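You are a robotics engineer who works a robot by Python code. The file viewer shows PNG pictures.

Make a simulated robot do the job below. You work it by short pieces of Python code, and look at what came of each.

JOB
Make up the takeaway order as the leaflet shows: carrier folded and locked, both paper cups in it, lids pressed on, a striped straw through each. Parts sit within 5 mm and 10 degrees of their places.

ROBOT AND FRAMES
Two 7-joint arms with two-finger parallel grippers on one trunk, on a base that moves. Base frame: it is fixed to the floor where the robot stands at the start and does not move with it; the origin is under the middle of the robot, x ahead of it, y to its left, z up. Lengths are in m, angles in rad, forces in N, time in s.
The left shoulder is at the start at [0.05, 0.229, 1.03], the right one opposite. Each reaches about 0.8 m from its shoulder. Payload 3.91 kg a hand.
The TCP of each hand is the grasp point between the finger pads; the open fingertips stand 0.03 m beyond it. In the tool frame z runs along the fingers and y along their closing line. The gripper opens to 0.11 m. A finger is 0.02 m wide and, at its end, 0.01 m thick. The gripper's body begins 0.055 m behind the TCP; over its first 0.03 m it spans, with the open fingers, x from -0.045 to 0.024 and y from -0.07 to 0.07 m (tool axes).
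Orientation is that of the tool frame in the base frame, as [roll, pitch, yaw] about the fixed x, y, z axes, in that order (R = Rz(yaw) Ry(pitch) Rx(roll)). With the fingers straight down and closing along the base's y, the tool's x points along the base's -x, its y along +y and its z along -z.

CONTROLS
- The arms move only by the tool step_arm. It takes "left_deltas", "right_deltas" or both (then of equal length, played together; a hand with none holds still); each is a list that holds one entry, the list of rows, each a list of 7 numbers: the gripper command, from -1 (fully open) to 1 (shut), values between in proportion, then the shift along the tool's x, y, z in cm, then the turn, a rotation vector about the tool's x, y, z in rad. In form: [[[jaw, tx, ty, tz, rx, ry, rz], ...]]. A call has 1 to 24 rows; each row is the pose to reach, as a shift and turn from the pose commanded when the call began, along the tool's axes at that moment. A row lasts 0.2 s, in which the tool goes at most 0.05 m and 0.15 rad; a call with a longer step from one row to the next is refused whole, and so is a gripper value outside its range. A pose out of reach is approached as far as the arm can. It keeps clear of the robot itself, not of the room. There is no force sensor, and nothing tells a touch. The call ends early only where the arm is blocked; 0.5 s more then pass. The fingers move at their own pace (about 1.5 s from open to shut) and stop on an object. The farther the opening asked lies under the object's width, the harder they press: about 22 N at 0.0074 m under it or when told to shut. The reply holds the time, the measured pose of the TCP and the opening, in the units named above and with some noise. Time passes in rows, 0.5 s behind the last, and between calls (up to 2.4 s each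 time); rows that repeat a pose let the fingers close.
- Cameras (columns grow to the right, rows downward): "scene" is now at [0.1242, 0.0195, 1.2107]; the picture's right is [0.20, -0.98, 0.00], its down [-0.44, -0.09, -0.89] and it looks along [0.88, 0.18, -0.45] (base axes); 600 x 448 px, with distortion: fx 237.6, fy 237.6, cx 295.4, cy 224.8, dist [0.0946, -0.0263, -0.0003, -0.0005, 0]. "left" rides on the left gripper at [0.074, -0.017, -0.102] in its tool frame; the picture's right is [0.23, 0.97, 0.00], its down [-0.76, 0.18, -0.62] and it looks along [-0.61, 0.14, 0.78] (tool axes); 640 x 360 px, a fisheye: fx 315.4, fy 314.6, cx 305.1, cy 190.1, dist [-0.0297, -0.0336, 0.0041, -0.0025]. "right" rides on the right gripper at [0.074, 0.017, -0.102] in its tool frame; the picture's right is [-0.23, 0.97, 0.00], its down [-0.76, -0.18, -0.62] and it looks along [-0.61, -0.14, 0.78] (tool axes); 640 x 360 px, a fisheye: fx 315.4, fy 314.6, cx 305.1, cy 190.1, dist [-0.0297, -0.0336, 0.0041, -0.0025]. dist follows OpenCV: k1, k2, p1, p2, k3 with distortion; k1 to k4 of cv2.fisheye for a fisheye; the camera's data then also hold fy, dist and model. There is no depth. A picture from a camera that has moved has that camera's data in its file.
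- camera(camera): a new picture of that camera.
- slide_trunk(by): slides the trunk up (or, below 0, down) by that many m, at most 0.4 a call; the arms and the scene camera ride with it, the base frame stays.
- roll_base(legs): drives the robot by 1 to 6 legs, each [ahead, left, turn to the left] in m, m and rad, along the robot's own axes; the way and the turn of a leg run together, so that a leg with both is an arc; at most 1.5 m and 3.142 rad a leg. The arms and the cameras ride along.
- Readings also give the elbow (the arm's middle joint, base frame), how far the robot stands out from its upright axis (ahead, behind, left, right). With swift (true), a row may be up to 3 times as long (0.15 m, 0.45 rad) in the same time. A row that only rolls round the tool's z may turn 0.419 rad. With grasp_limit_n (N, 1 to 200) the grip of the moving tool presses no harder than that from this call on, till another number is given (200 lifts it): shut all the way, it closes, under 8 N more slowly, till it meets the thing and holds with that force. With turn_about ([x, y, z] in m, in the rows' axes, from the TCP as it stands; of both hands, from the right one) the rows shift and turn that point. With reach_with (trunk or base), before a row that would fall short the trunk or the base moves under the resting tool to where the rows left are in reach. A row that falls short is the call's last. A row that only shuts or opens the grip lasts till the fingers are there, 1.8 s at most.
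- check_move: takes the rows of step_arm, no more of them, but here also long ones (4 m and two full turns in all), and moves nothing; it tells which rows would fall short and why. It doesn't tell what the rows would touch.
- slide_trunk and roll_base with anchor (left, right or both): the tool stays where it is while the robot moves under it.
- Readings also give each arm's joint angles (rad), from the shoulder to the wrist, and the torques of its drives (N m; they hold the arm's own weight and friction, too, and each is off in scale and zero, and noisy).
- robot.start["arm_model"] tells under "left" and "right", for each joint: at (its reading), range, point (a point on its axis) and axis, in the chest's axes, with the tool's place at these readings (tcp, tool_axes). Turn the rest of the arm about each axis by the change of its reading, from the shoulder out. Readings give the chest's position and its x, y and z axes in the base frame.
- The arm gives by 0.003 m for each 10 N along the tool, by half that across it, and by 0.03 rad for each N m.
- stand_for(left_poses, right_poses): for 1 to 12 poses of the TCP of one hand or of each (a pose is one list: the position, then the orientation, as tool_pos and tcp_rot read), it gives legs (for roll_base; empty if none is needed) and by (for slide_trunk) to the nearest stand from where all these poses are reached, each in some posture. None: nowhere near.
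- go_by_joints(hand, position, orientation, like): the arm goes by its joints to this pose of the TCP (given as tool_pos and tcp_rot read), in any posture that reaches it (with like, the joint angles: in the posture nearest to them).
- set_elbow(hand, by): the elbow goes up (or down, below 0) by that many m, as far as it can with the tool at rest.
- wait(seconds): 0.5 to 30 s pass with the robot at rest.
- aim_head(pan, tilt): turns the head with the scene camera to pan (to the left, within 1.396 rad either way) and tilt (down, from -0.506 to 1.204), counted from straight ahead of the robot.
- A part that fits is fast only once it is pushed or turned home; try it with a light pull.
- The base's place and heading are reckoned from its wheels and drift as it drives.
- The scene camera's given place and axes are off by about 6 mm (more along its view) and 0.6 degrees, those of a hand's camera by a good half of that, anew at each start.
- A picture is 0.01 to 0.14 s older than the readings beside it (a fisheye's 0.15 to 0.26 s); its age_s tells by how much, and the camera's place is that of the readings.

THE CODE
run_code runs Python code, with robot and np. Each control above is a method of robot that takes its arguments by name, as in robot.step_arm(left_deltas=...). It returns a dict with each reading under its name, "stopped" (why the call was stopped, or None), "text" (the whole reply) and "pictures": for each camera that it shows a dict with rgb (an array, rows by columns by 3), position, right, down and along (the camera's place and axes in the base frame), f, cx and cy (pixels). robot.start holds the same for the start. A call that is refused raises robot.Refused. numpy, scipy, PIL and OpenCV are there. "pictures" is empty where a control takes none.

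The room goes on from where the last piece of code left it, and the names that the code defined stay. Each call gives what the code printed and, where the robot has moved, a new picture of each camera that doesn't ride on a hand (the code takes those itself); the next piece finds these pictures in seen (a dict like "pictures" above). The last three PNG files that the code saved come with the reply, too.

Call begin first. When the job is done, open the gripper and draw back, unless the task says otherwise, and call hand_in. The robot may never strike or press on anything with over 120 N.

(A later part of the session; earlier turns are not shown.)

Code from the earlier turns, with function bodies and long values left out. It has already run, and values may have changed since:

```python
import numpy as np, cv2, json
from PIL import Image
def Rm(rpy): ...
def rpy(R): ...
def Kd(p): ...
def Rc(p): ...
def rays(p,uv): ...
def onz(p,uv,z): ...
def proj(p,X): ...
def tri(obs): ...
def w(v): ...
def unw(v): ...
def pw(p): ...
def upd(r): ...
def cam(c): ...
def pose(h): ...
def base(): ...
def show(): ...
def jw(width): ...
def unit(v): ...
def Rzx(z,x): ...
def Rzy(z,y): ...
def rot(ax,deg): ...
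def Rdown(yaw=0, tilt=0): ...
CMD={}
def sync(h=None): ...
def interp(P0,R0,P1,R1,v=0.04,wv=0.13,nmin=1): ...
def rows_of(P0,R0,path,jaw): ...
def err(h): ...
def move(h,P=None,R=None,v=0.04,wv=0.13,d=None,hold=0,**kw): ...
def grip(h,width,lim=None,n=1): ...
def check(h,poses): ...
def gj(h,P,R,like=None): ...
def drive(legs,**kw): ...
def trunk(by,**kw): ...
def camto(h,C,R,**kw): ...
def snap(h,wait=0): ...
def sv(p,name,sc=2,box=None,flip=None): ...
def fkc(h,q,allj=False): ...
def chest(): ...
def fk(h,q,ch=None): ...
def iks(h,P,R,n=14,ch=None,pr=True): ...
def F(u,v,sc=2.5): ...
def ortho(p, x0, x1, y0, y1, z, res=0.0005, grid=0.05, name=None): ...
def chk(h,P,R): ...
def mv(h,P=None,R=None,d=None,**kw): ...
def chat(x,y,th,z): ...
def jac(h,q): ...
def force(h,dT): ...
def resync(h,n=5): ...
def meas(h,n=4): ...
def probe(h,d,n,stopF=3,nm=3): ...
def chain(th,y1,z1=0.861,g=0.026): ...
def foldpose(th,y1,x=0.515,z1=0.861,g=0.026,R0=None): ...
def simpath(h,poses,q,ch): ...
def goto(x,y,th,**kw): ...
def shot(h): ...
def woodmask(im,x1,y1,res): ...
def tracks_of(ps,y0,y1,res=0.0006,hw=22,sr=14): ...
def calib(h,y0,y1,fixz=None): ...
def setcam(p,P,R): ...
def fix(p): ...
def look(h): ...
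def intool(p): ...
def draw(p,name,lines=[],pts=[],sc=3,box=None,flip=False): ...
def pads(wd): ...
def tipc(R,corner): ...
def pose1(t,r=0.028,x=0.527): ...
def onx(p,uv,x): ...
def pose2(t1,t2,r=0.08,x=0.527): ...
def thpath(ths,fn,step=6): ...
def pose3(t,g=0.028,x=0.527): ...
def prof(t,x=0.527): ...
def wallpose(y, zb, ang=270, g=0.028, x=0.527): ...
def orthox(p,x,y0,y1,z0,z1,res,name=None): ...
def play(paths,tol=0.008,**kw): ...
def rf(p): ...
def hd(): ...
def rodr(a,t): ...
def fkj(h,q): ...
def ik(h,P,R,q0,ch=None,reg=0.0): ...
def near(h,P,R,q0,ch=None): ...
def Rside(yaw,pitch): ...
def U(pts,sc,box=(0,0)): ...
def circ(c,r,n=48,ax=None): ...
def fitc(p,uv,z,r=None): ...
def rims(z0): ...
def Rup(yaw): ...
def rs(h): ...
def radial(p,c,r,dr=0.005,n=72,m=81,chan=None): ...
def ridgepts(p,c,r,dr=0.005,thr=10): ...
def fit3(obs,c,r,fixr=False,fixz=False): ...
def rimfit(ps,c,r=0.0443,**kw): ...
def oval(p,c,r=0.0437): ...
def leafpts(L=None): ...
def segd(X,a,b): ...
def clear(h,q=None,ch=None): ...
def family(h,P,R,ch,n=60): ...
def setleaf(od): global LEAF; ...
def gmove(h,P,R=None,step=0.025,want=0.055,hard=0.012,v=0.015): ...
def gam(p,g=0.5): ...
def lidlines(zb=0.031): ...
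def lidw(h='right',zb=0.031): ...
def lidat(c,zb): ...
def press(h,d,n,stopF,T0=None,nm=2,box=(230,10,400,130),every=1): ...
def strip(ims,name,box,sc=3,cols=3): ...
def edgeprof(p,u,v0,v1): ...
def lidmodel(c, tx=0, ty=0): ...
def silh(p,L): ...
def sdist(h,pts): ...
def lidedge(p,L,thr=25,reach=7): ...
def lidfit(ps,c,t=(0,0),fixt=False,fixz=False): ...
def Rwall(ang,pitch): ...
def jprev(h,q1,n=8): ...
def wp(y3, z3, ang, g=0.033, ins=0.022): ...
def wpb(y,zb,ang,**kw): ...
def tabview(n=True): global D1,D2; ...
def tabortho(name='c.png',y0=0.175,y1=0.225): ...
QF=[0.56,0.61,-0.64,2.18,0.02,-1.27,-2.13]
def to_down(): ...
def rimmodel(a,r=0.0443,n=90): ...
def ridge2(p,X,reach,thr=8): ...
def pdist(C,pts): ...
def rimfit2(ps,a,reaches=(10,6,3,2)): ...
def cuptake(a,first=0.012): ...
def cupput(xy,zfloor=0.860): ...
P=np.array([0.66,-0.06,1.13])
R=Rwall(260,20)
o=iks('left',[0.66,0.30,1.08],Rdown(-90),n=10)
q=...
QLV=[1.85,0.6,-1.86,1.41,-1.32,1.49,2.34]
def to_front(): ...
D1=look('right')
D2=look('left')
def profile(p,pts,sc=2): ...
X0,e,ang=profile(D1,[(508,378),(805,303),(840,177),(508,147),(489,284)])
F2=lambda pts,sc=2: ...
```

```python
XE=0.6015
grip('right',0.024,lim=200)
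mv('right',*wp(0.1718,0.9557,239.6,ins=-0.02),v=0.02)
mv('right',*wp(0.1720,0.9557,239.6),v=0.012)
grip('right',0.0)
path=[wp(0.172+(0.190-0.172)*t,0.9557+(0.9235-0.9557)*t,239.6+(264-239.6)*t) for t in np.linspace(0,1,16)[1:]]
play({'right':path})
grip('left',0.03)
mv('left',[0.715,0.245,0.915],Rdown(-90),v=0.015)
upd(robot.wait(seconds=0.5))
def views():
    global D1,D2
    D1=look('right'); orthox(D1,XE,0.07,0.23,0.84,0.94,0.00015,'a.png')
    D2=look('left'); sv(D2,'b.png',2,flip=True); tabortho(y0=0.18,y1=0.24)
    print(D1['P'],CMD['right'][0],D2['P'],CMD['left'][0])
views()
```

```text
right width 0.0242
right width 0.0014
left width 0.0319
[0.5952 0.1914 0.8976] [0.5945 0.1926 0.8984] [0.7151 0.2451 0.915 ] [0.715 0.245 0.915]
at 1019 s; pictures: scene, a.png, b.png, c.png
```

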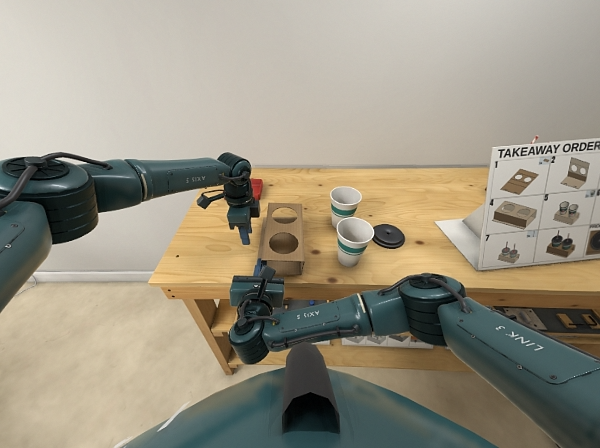

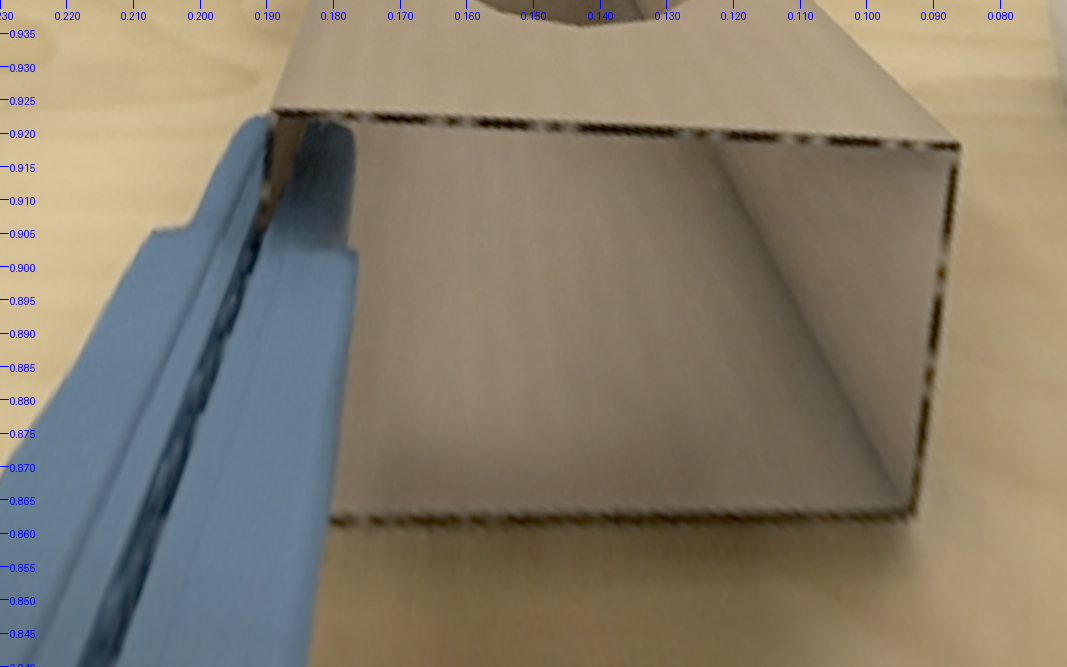

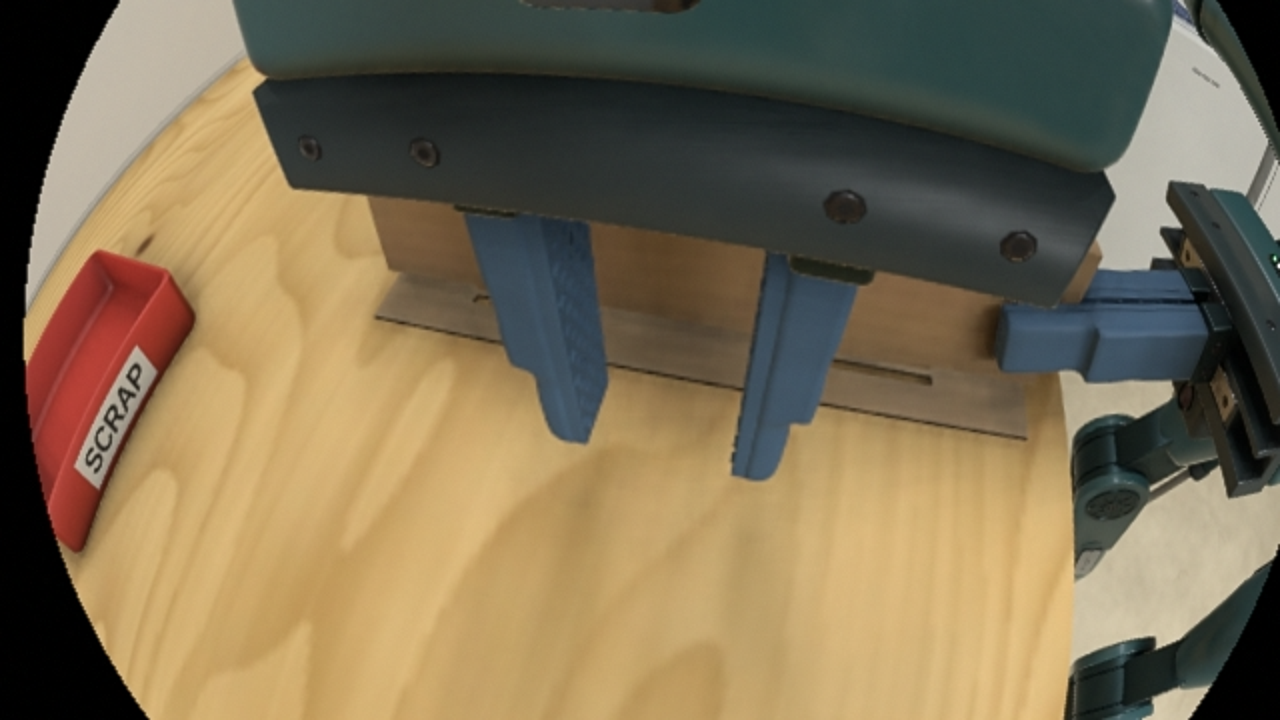

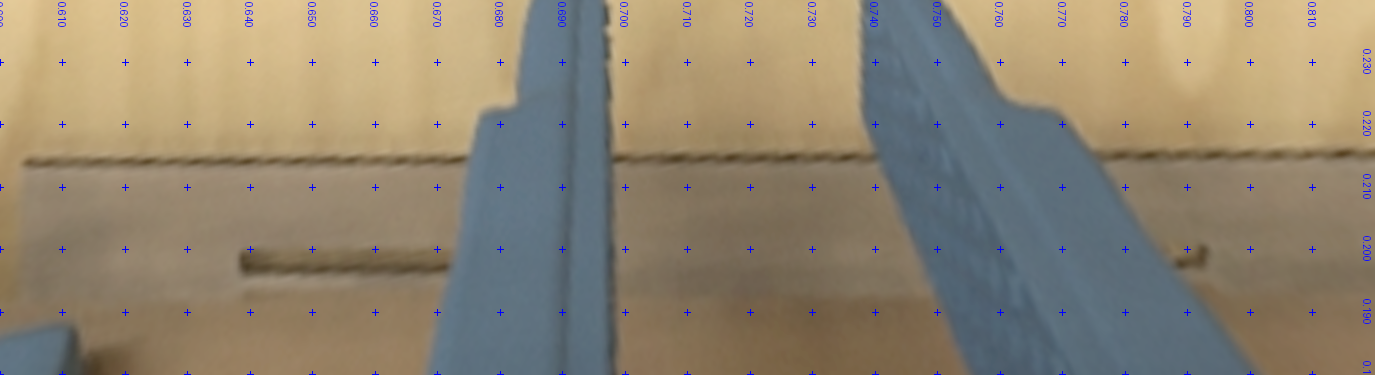

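```python
grip('left',0.012)
move('left',[0.715,0.2128,0.90],v=0.008)
move('left',[0.715,0.2128,0.8945],v=0.003)
probe('left',[0,0,-0.001],10,stopF=6,nm=2)
views()
```

```text
left width 0.0137
0 cmd [0.715  0.2128 0.8935] meas [0.7141 0.2118 0.8934] fk [0.713  0.2128 0.8938] F [-0.2  0.5  0.5]
1 cmd [0.715  0.2128 0.8925] meas [0.7153 0.2127 0.8927] fk [0.7129 0.212  0.8929] F [-0.3  0.6  0.7]
2 cmd [0.715  0.2128 0.8915] meas [0.7136 0.2125 0.8916] fk [0.7127 0.2125 0.892 ] F [0.4 0.5 1.7]
3 cmd [0.715  0.2128 0.8905] meas [0.7136 0.2125 0.8916] fk [0.7125 0.2119 0.892 ] F [-0.1  0.8  3. ]
4 cmd [0.715  0.2128 0.8895] meas [0.7136 0.2126 0.8915] fk [0.7129 0.2118 0.8926] F [ 0.1 -0.8  4.5]
5 cmd [0.715  0.2128 0.8885] meas [0.7136 0.2126 0.8915] fk [0.7132 0.2122 0.8929] F [-1.3  1.2  7. ]
[0.5949 0.1911 0.898 ] [0.5945 0.1926 0.8984] [0.7142 0.2116 0.8917] [0.715  0.2128 0.8885]
at 1033 s; pictures: scene, a.png, b.png, c.png
```

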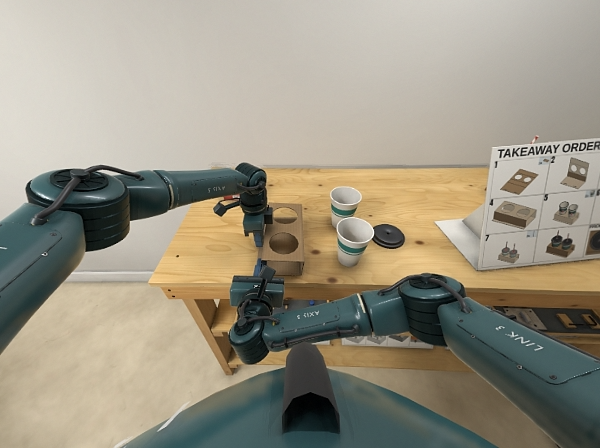

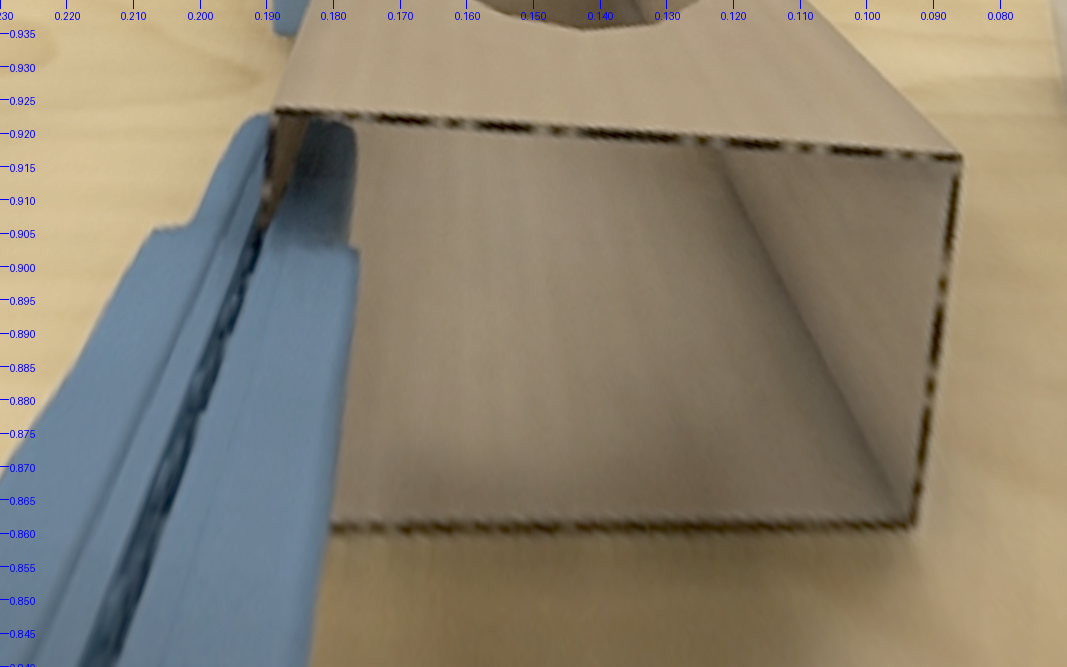

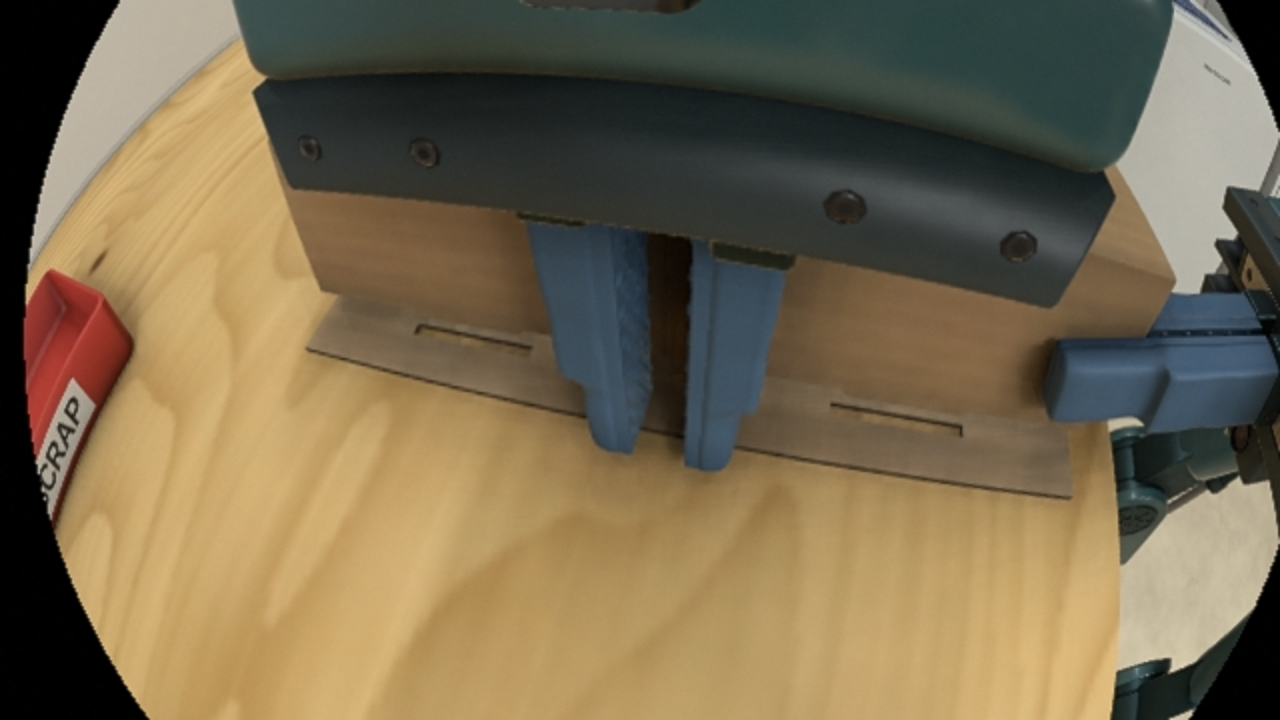

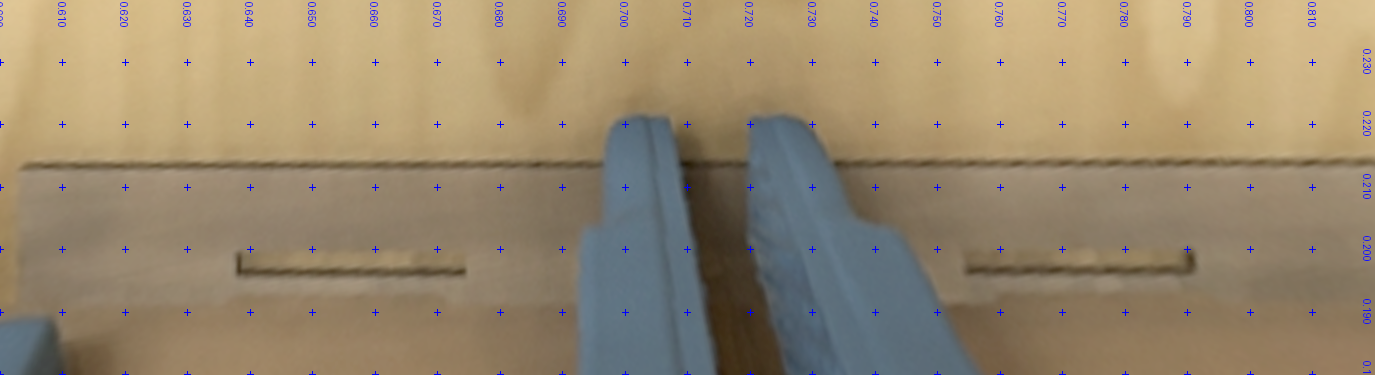

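```python
YS=0.1965
move('right',*wpb(YS,0.8675,270),v=0.002,wv=0.02)
move('right',*wpb(YS,0.8655,270),v=0.002,wv=0.02)
upd(robot.wait(seconds=0.5)); views()
```

```text
[0.594  0.1959 0.8951] [0.5945 0.1965 0.8953] [0.7141 0.2116 0.8917] [0.715  0.2128 0.8885]
at 1037 s; pictures: scene, a.png, b.png, c.png
```

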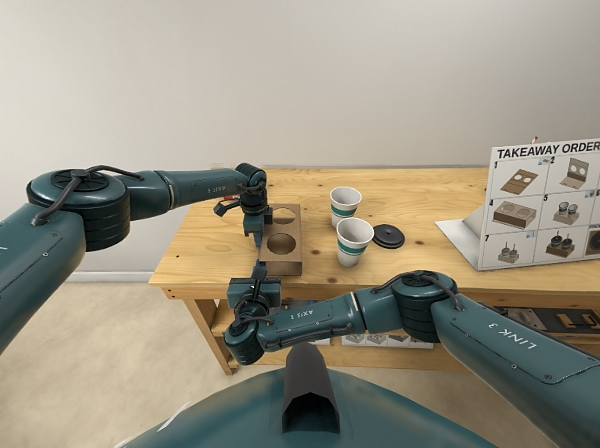

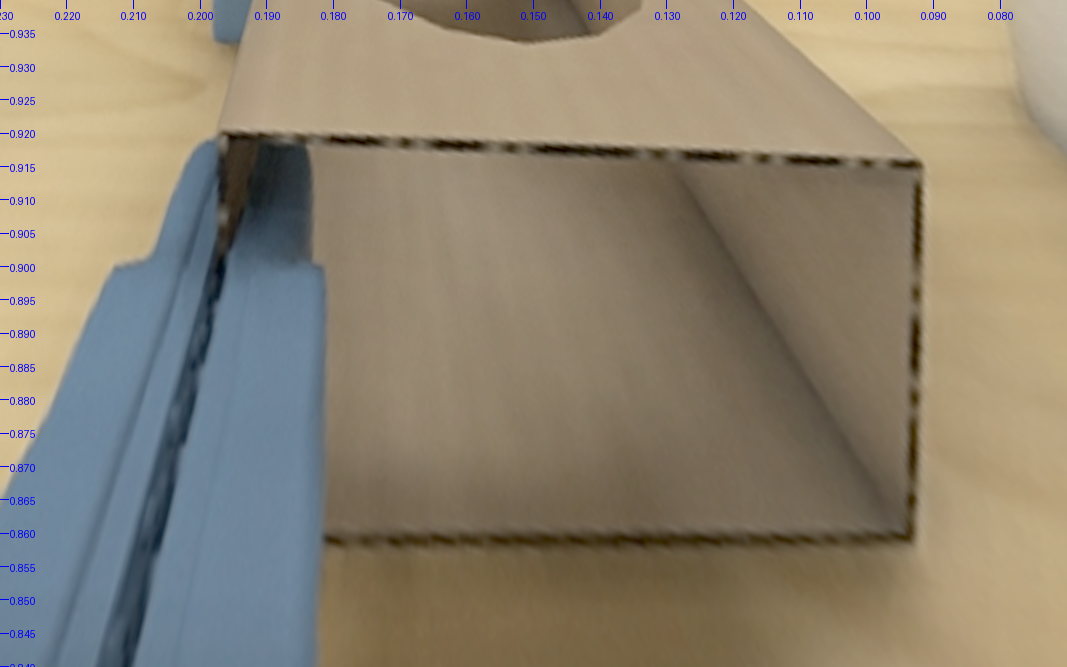

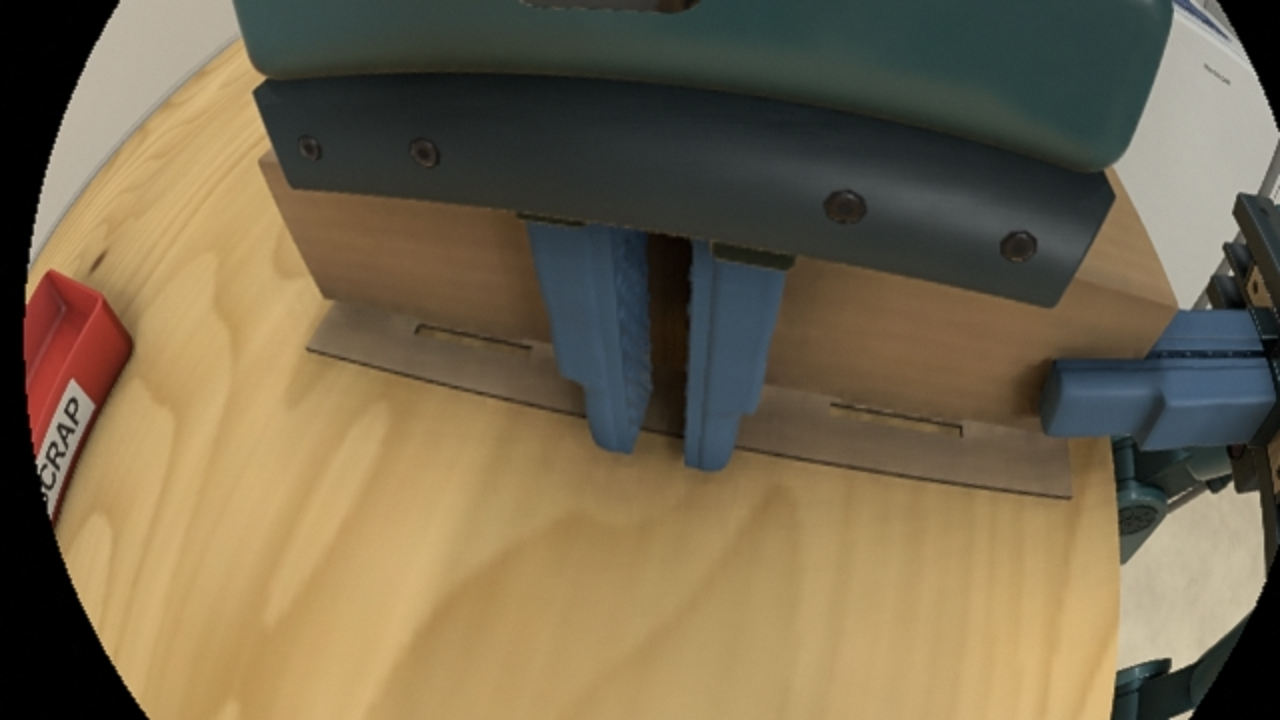

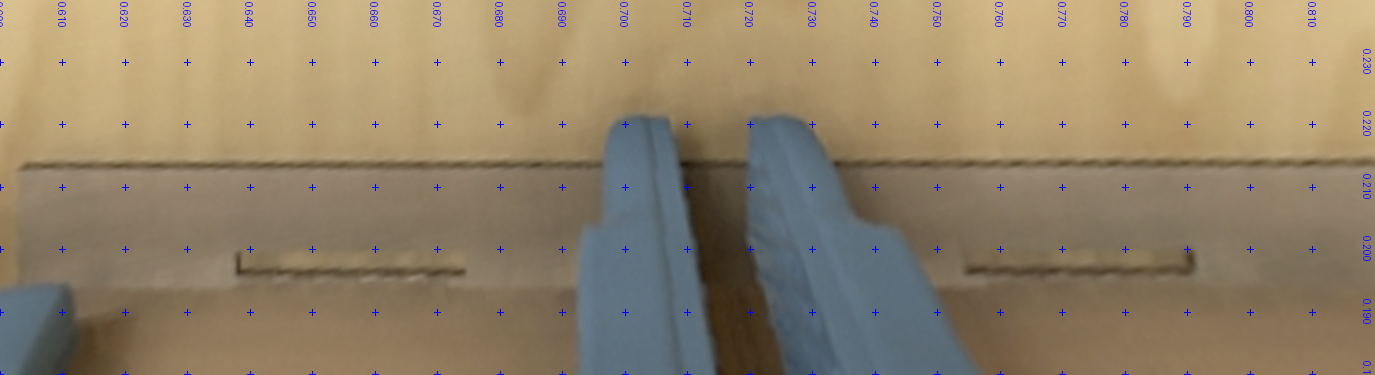

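```python
move('right',*wp(YS,0.9205,268.0),v=0.002,wv=0.02)
upd(robot.wait(seconds=0.5)); D0=look('left')
T0,ims=press('right',[0,0,-0.001],8,4,nm=3)
def tabstrip(ims,name='c.png',y0=0.188,y1=0.218,res=0.00015):
    rows=[np.rot90(ortho(p,0.61,0.82,y0,y1,0.862,res),-1) for p in ims]
    Image.fromarray((255*(np.vstack(rows)/255.)**0.7).astype(np.uint8)).save(name)
tabstrip([D0]+ims)
D1=look('right'); orthox(D1,XE,0.07,0.23,0.84,0.94,0.00015,'a.png');
```

```text
0 cmd [0.5945 0.1974 0.8943] meas [0.5945 0.197  0.8955] fk [0.5955 0.1963 0.8937] F [ 0.2  0.2 -0.2] chest 1.2207
1 cmd [0.5945 0.1974 0.8933] meas [0.5956 0.1958 0.8942] fk [0.5949 0.1966 0.8918] F [-0.1  0.1  0.5] chest 1.2207
2 cmd [0.5945 0.1974 0.8923] meas [0.5952 0.1976 0.8934] fk [0.5947 0.1975 0.8909] F [ 0.3 -0.4  0.4] chest 1.2207
3 cmd [0.5945 0.1974 0.8913] meas [0.5953 0.1967 0.8921] fk [0.595  0.1972 0.8906] F [0.4 0.6 0.4] chest 1.2207
4 cmd [0.5945 0.1974 0.8903] meas [0.5952 0.1968 0.8919] fk [0.5946 0.1973 0.8902] F [-0.5 -0.3  4.2] chest 1.2207
at 1053 s; pictures: scene, c.png, a.png
```

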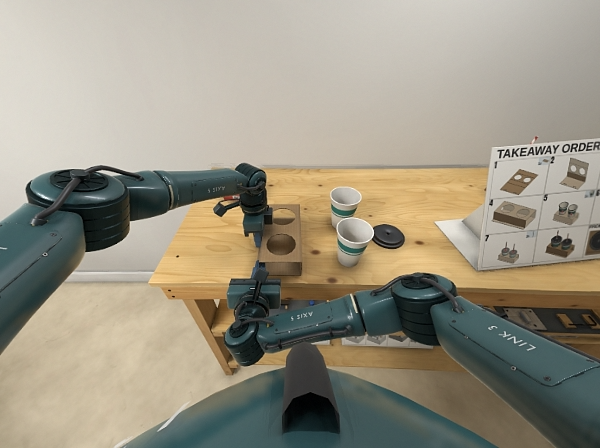

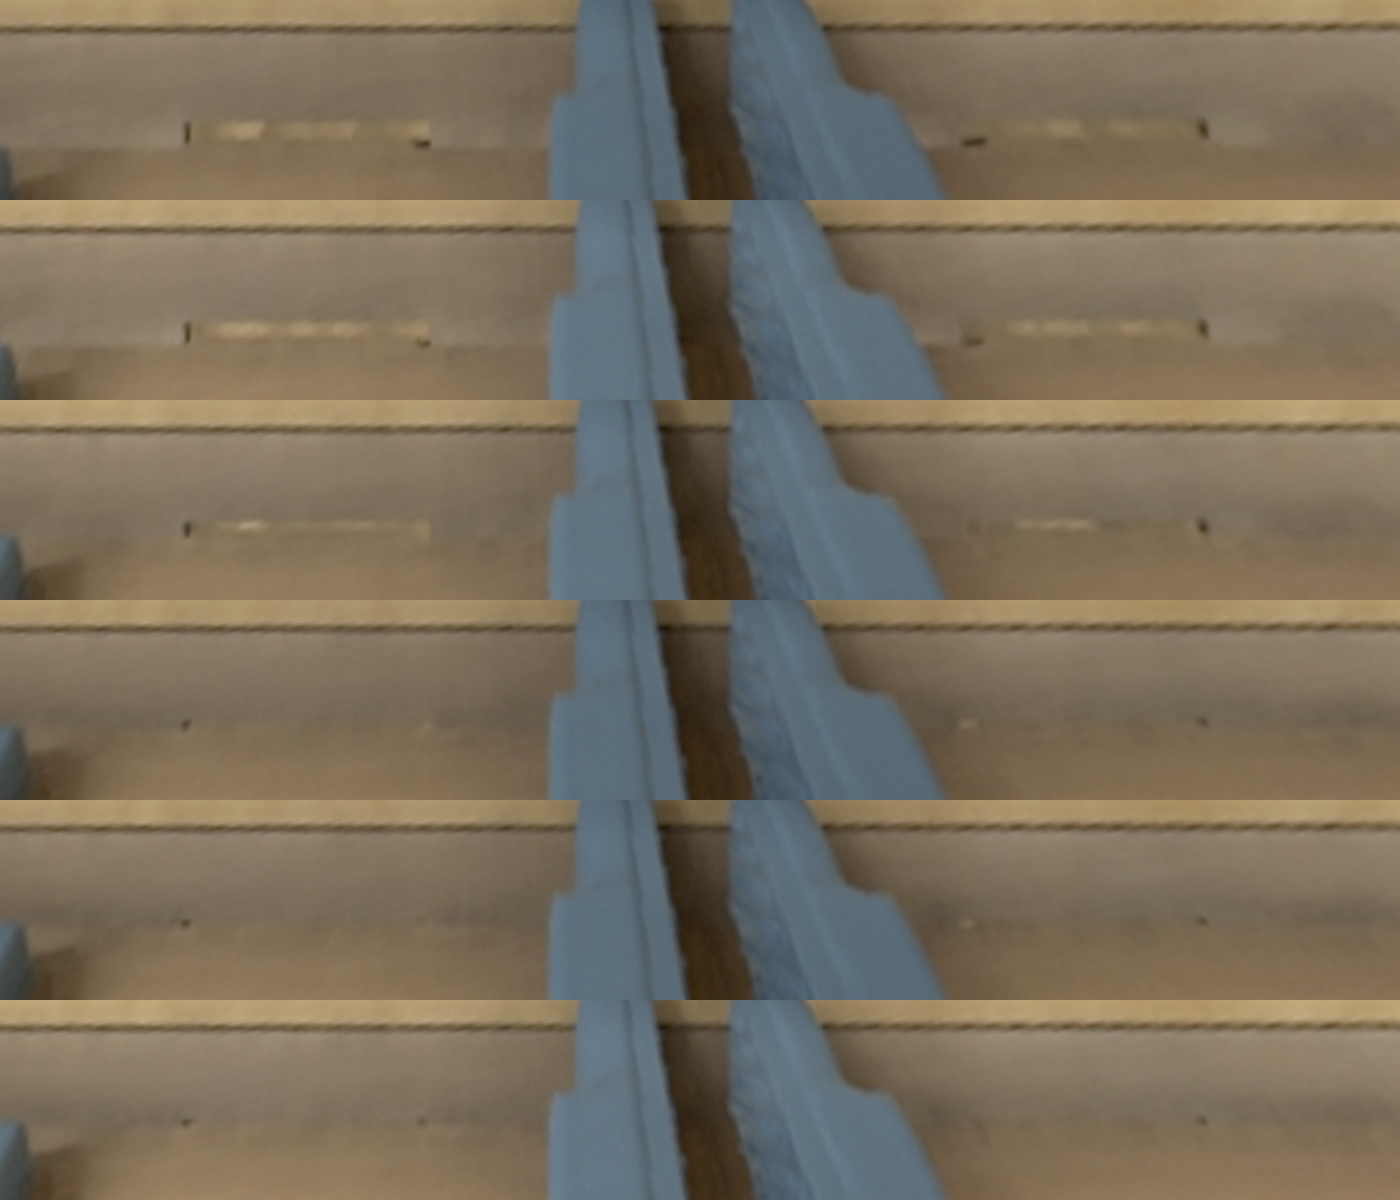

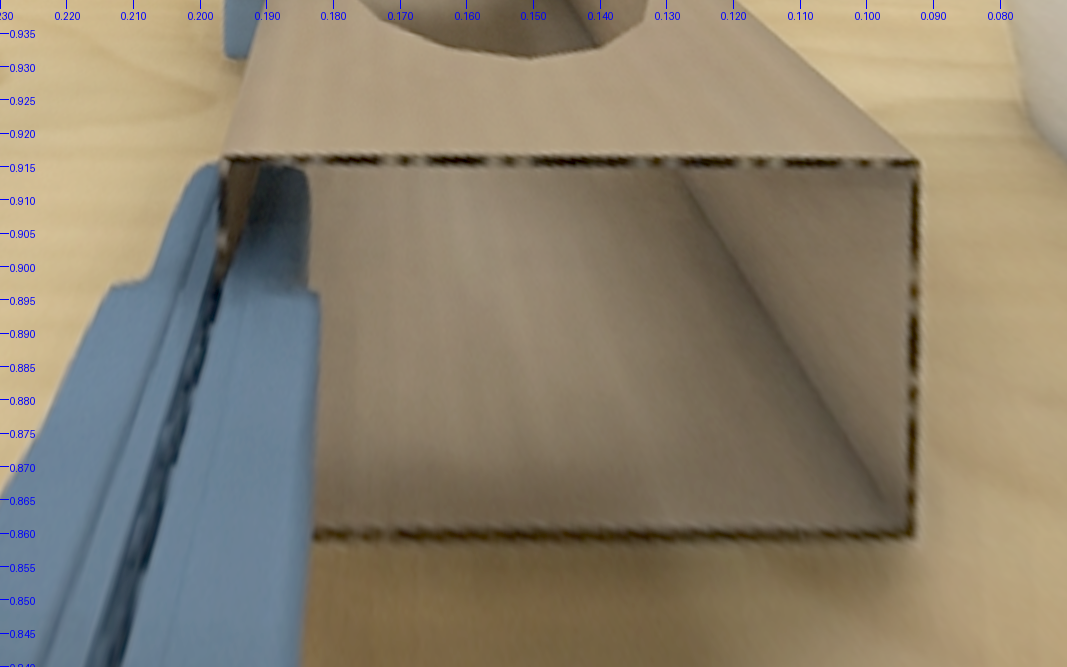

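```python
PW0=CMD['right'][0].copy()
def pulltest(zs,dy=0,nm=5):
    out=[]
    for z in zs:
        move('right',[PW0[0],PW0[1]+dy,z],v=0.001,tol=0.025); P,R,T=meas('right',nm)
        print('%.4f'%z,P,np.round(force('right',T-T0),1)); out.append(look('left'))
    return out
ims=pulltest([0.8915,0.8922,0.8929,0.8936,0.8943,0.8950],dy=-0.0003)
tabstrip(ims)
```

```text
0.8915 [0.5952 0.1968 0.8919] [0.6 0.5 2.3]
0.8922 [0.5952 0.1966 0.8926] [ 0.1  0.6 -0.4]
0.8929 [0.5952 0.1984 0.8932] [ 0.5  0.5 -0. ]
0.8936 [0.5934 0.1975 0.8934] [ 0.9  0.5 -0.3]
0.8943 [0.5952 0.1979 0.8945] [-2.2  0.5 -0.2]
0.8950 [0.5952 0.1978 0.8948] [-0.2  0.1  0.2]
at 1074 s; pictures: scene, c.png
```

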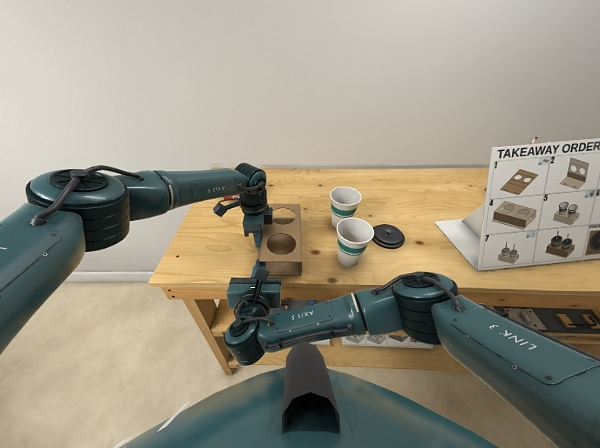

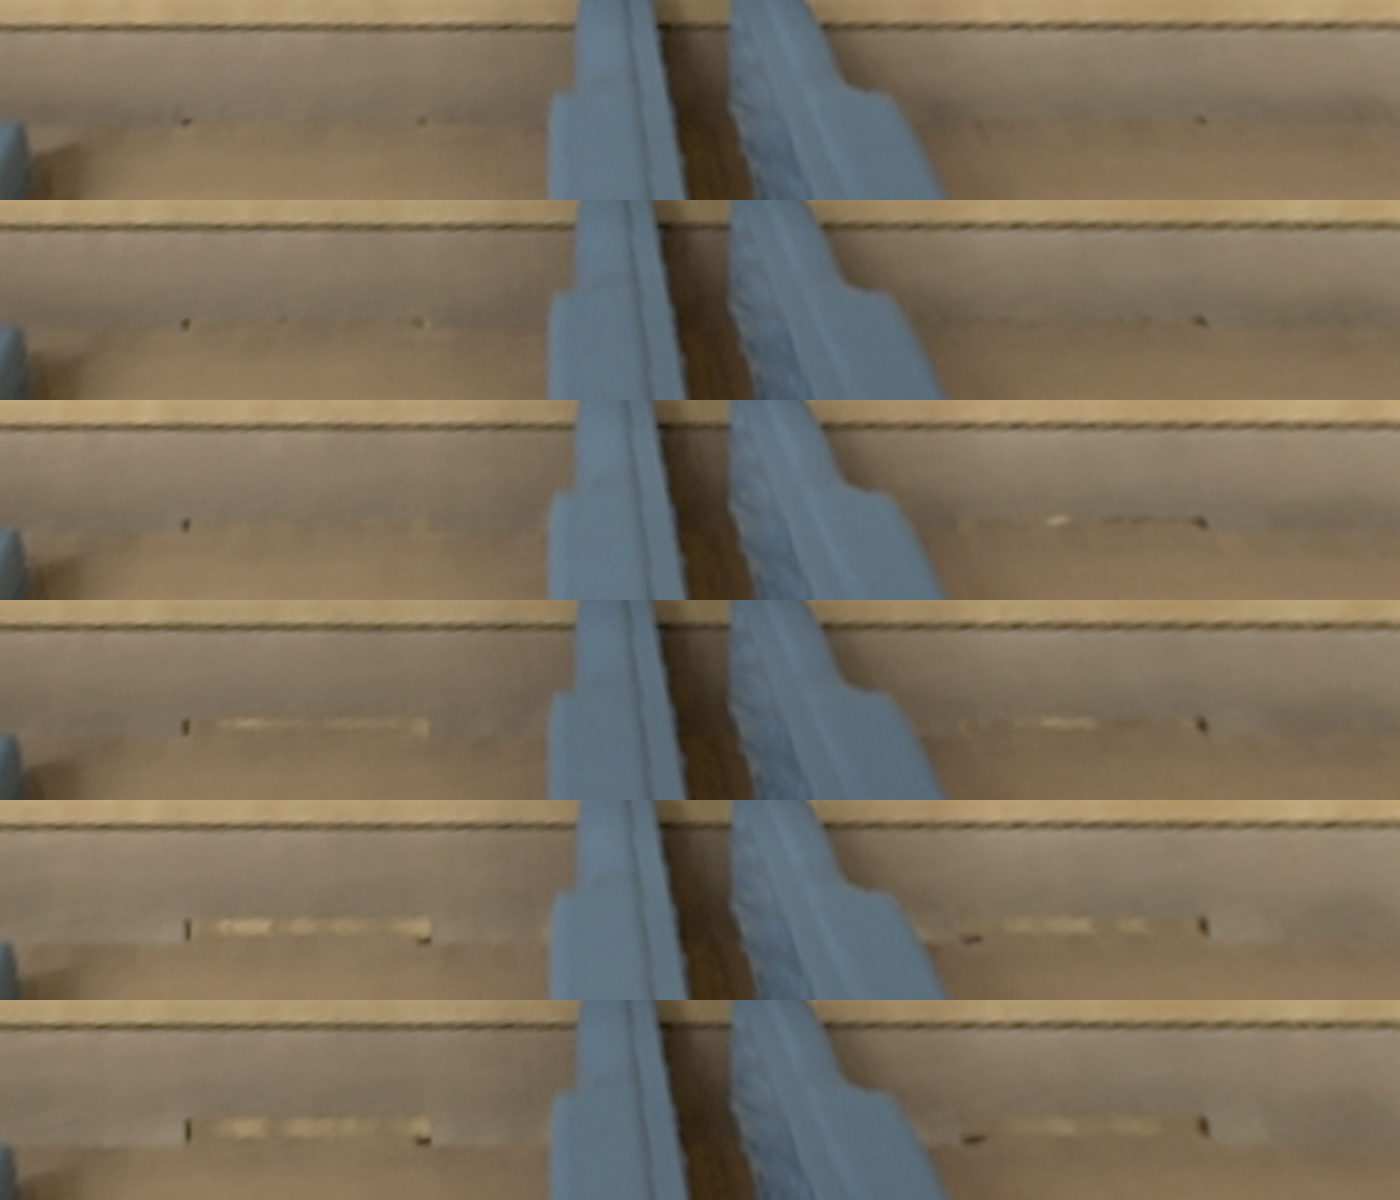

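```python
ims=pulltest([0.893,0.8915,0.889,0.8868],dy=-0.0003,nm=2)
ims2=pulltest([0.8915,0.8924,0.8931,0.8938,0.8945],dy=-0.0003)
tabstrip(ims[-1:]+ims2)
```

```text
0.8930 [0.5955 0.1974 0.8935] [0.  0.  0.3]
0.8915 [0.5943 0.1971 0.8921] [0.4 0.2 0.6]
0.8890 [0.5942 0.1971 0.892 ] [-0.4 -0.4  6.7]
0.8868 [0.5942 0.1972 0.8919] [-0.1 -1.  10.9]
0.8915 [0.5942 0.1972 0.892 ] [1.  0.6 2.7]
0.8924 [0.5941 0.1971 0.8924] [ 0.4  0.5 -0.2]
0.8931 [0.5949 0.1969 0.8938] [0.6 0.3 0.1]
0.8938 [0.595  0.1974 0.8944] [ 0.6  0.8 -0.1]
0.8945 [0.5942 0.1968 0.8932] [0.6 0.2 0. ]
at 1101 s; pictures: scene, c.png
```

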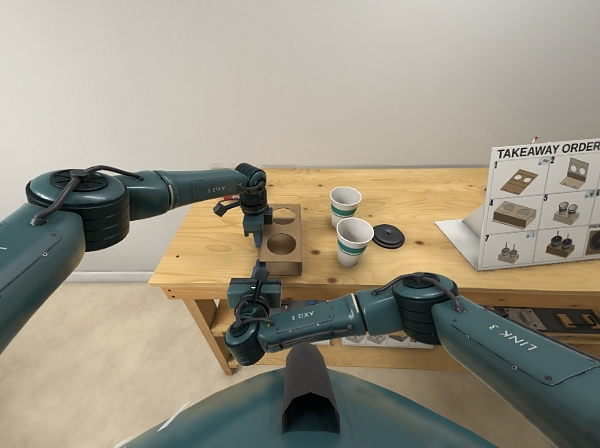

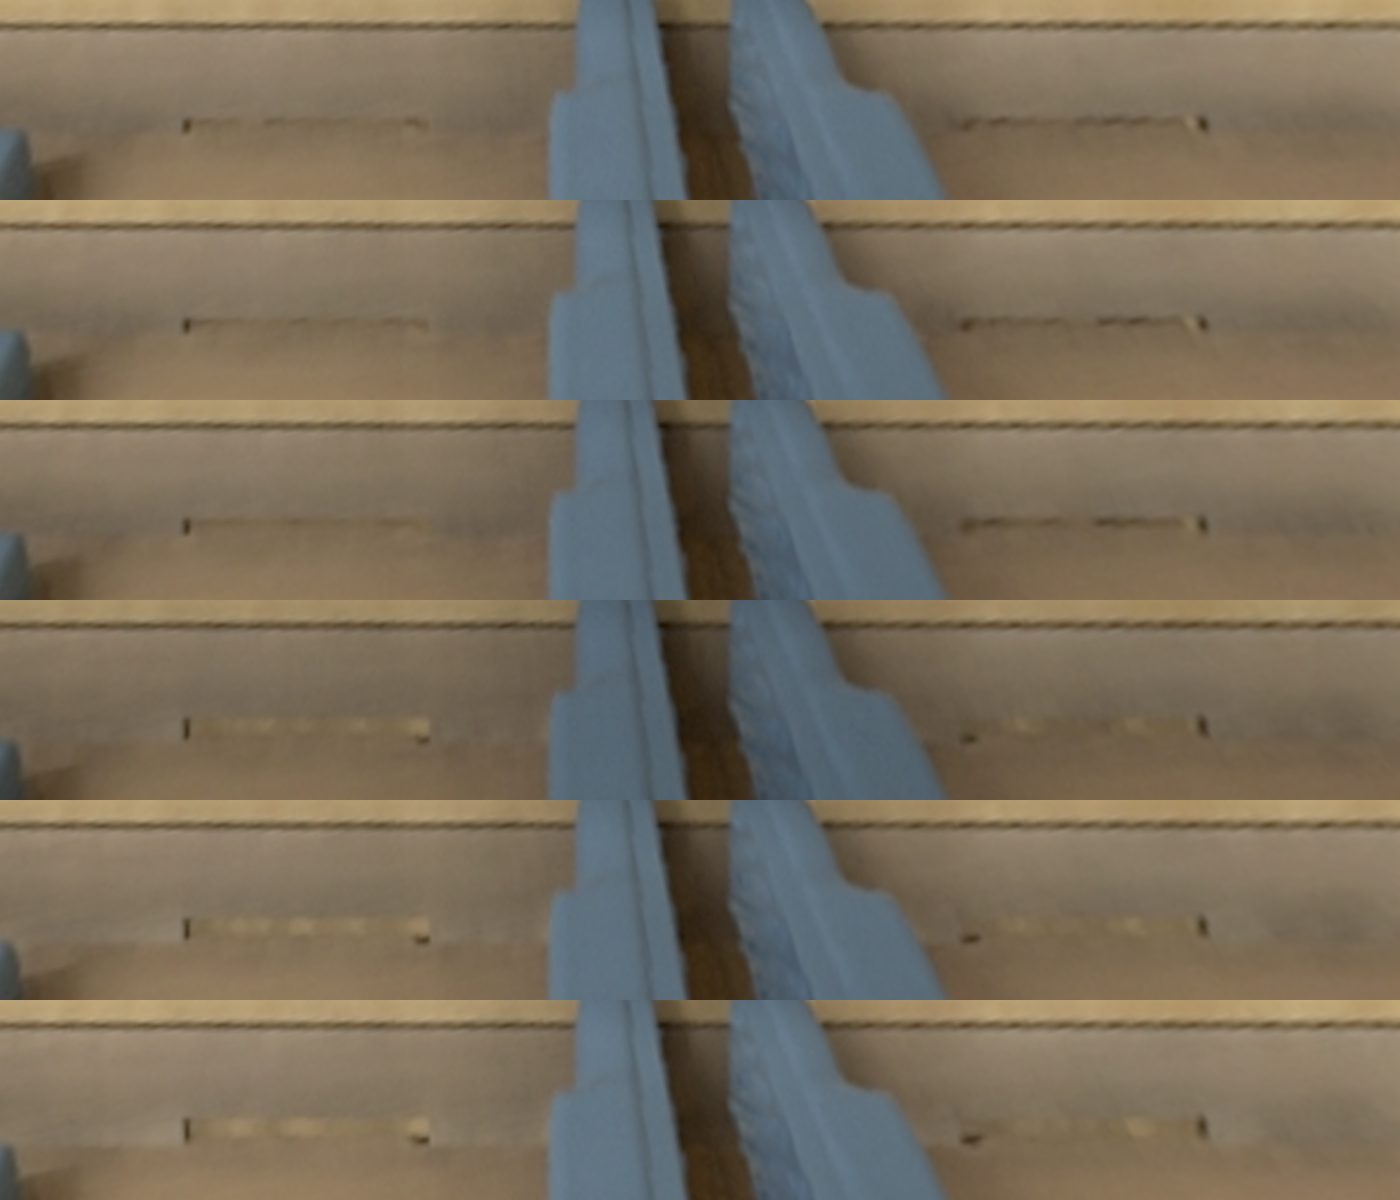

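```python
ims=pulltest([0.893,0.8915,0.887,0.884,0.8815],dy=0,nm=2)
ims2=pulltest([0.888,0.8910,0.8918,0.8924,0.8930,0.8936,0.8942,0.8948],dy=0,nm=6)
tabstrip(ims[-1:]+ims2[1:],y0=0.19,y1=0.208)
```

```text
0.8930 [0.595  0.1963 0.8937] [ 0.3  0.  -0.3]
0.8915 [0.594  0.1977 0.8914] [-0.2 -0.2  0.8]
0.8870 [0.5962 0.1976 0.8923] [-0.7 -1.5 11.7]
0.8840 [0.5962 0.1978 0.8922] [-1.3 -2.7 15.3]
0.8815 [0.5963 0.198  0.8919] [-2.3 -4.  23.2]
0.8880 [0.5962 0.1978 0.892 ] [0.2 1.5 7.6]
0.8910 [0.5961 0.1978 0.8921] [-0.1  0.4  2. ]
0.8918 [0.5952 0.1968 0.8922] [0.7 0.4 0.2]
0.8924 [0.5951 0.1973 0.8931] [0.5 0.2 0.2]
0.8930 [0.5949 0.1974 0.8936] [0.2 0.  0.6]
0.8936 [0.5949 0.1969 0.8952] [0.3 0.3 0.2]
0.8942 [0.5944 0.1965 0.8957] [ 0.7  0.4 -0. ]
0.8948 [0.5944 0.1962 0.8961] [ 0.7  0.4 -0. ]
at 1146 s; pictures: scene, c.png
```

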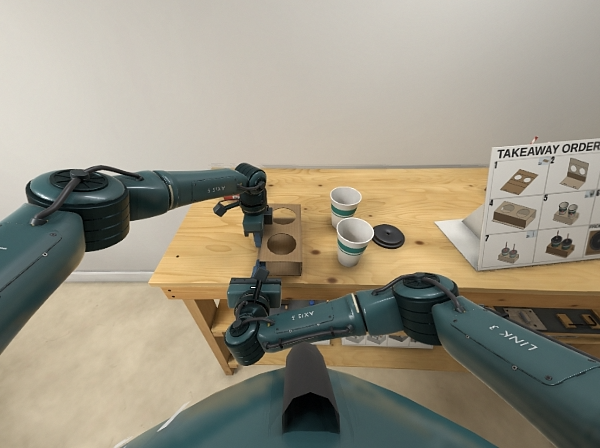

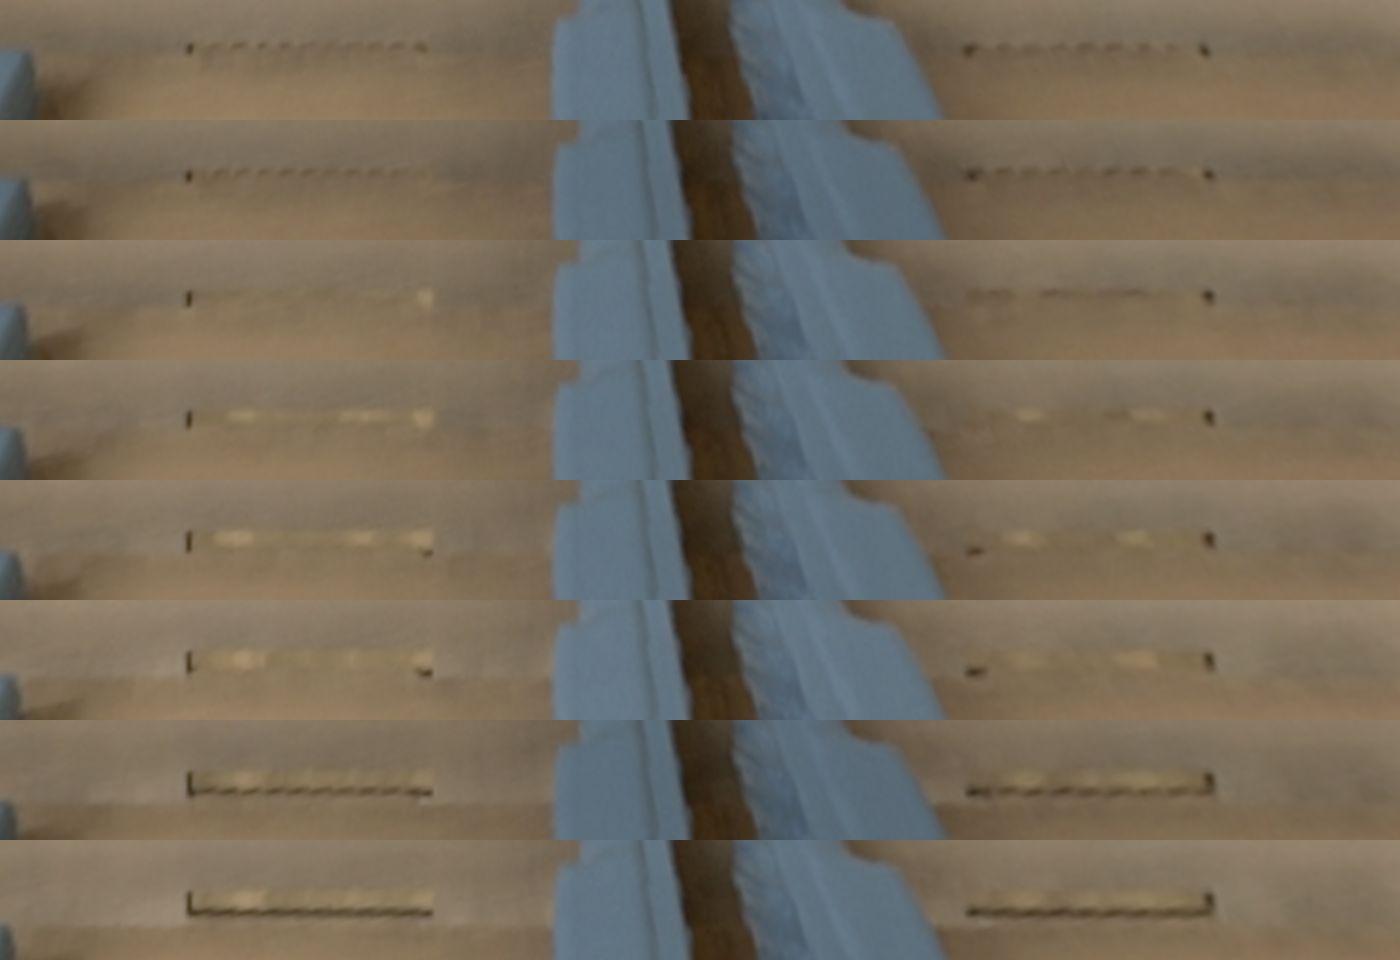

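```python
ims=pulltest([0.893,0.8915,0.8900],dy=0.0002,nm=2)
move('left',[0.715,0.2128,0.8945],v=0.002)
move('left',[0.715,0.2140,0.905],v=0.004)
ims=[]; imr=[]
for z in (0.8900,0.8918,0.894,0.897):
    ims+=pulltest([z],dy=0.0002,nm=3); imr.append(look('right'))
tabstrip(ims,y0=0.18,y1=0.218)
def profstrip(imr,name='a.png',z1=0.935):
    I=[np.array(orthox(p,XE,0.08,0.21,0.85,z1,0.0002)) for p in imr]
    while len(I)%2: I.append(I[0]*0)
    Image.fromarray(np.vstack([np.hstack(I[i:i+2]) for i in range(0,len(I),2)])).save(name)
profstrip(imr)
```

```text
0.8930 [0.5955 0.197  0.894 ] [ 0.2 -0.1  0.2]
0.8915 [0.5947 0.1958 0.8935] [ 0.6  0.1 -0. ]
0.8900 [0.5938 0.1973 0.8912] [0.7 0.4 2.7]
0.8900 [0.5937 0.1973 0.8911] [-0.3 -0.   3.1]
0.8918 [0.5949 0.197  0.8935] [-0.4  1.  -0.8]
0.8940 [0.5939 0.1967 0.8938] [-0.5  0.5 -0.3]
0.8970 [0.5965 0.1986 0.8964] [ 0.   0.9 -0.7]
at 1168 s; pictures: scene, c.png, a.png
```

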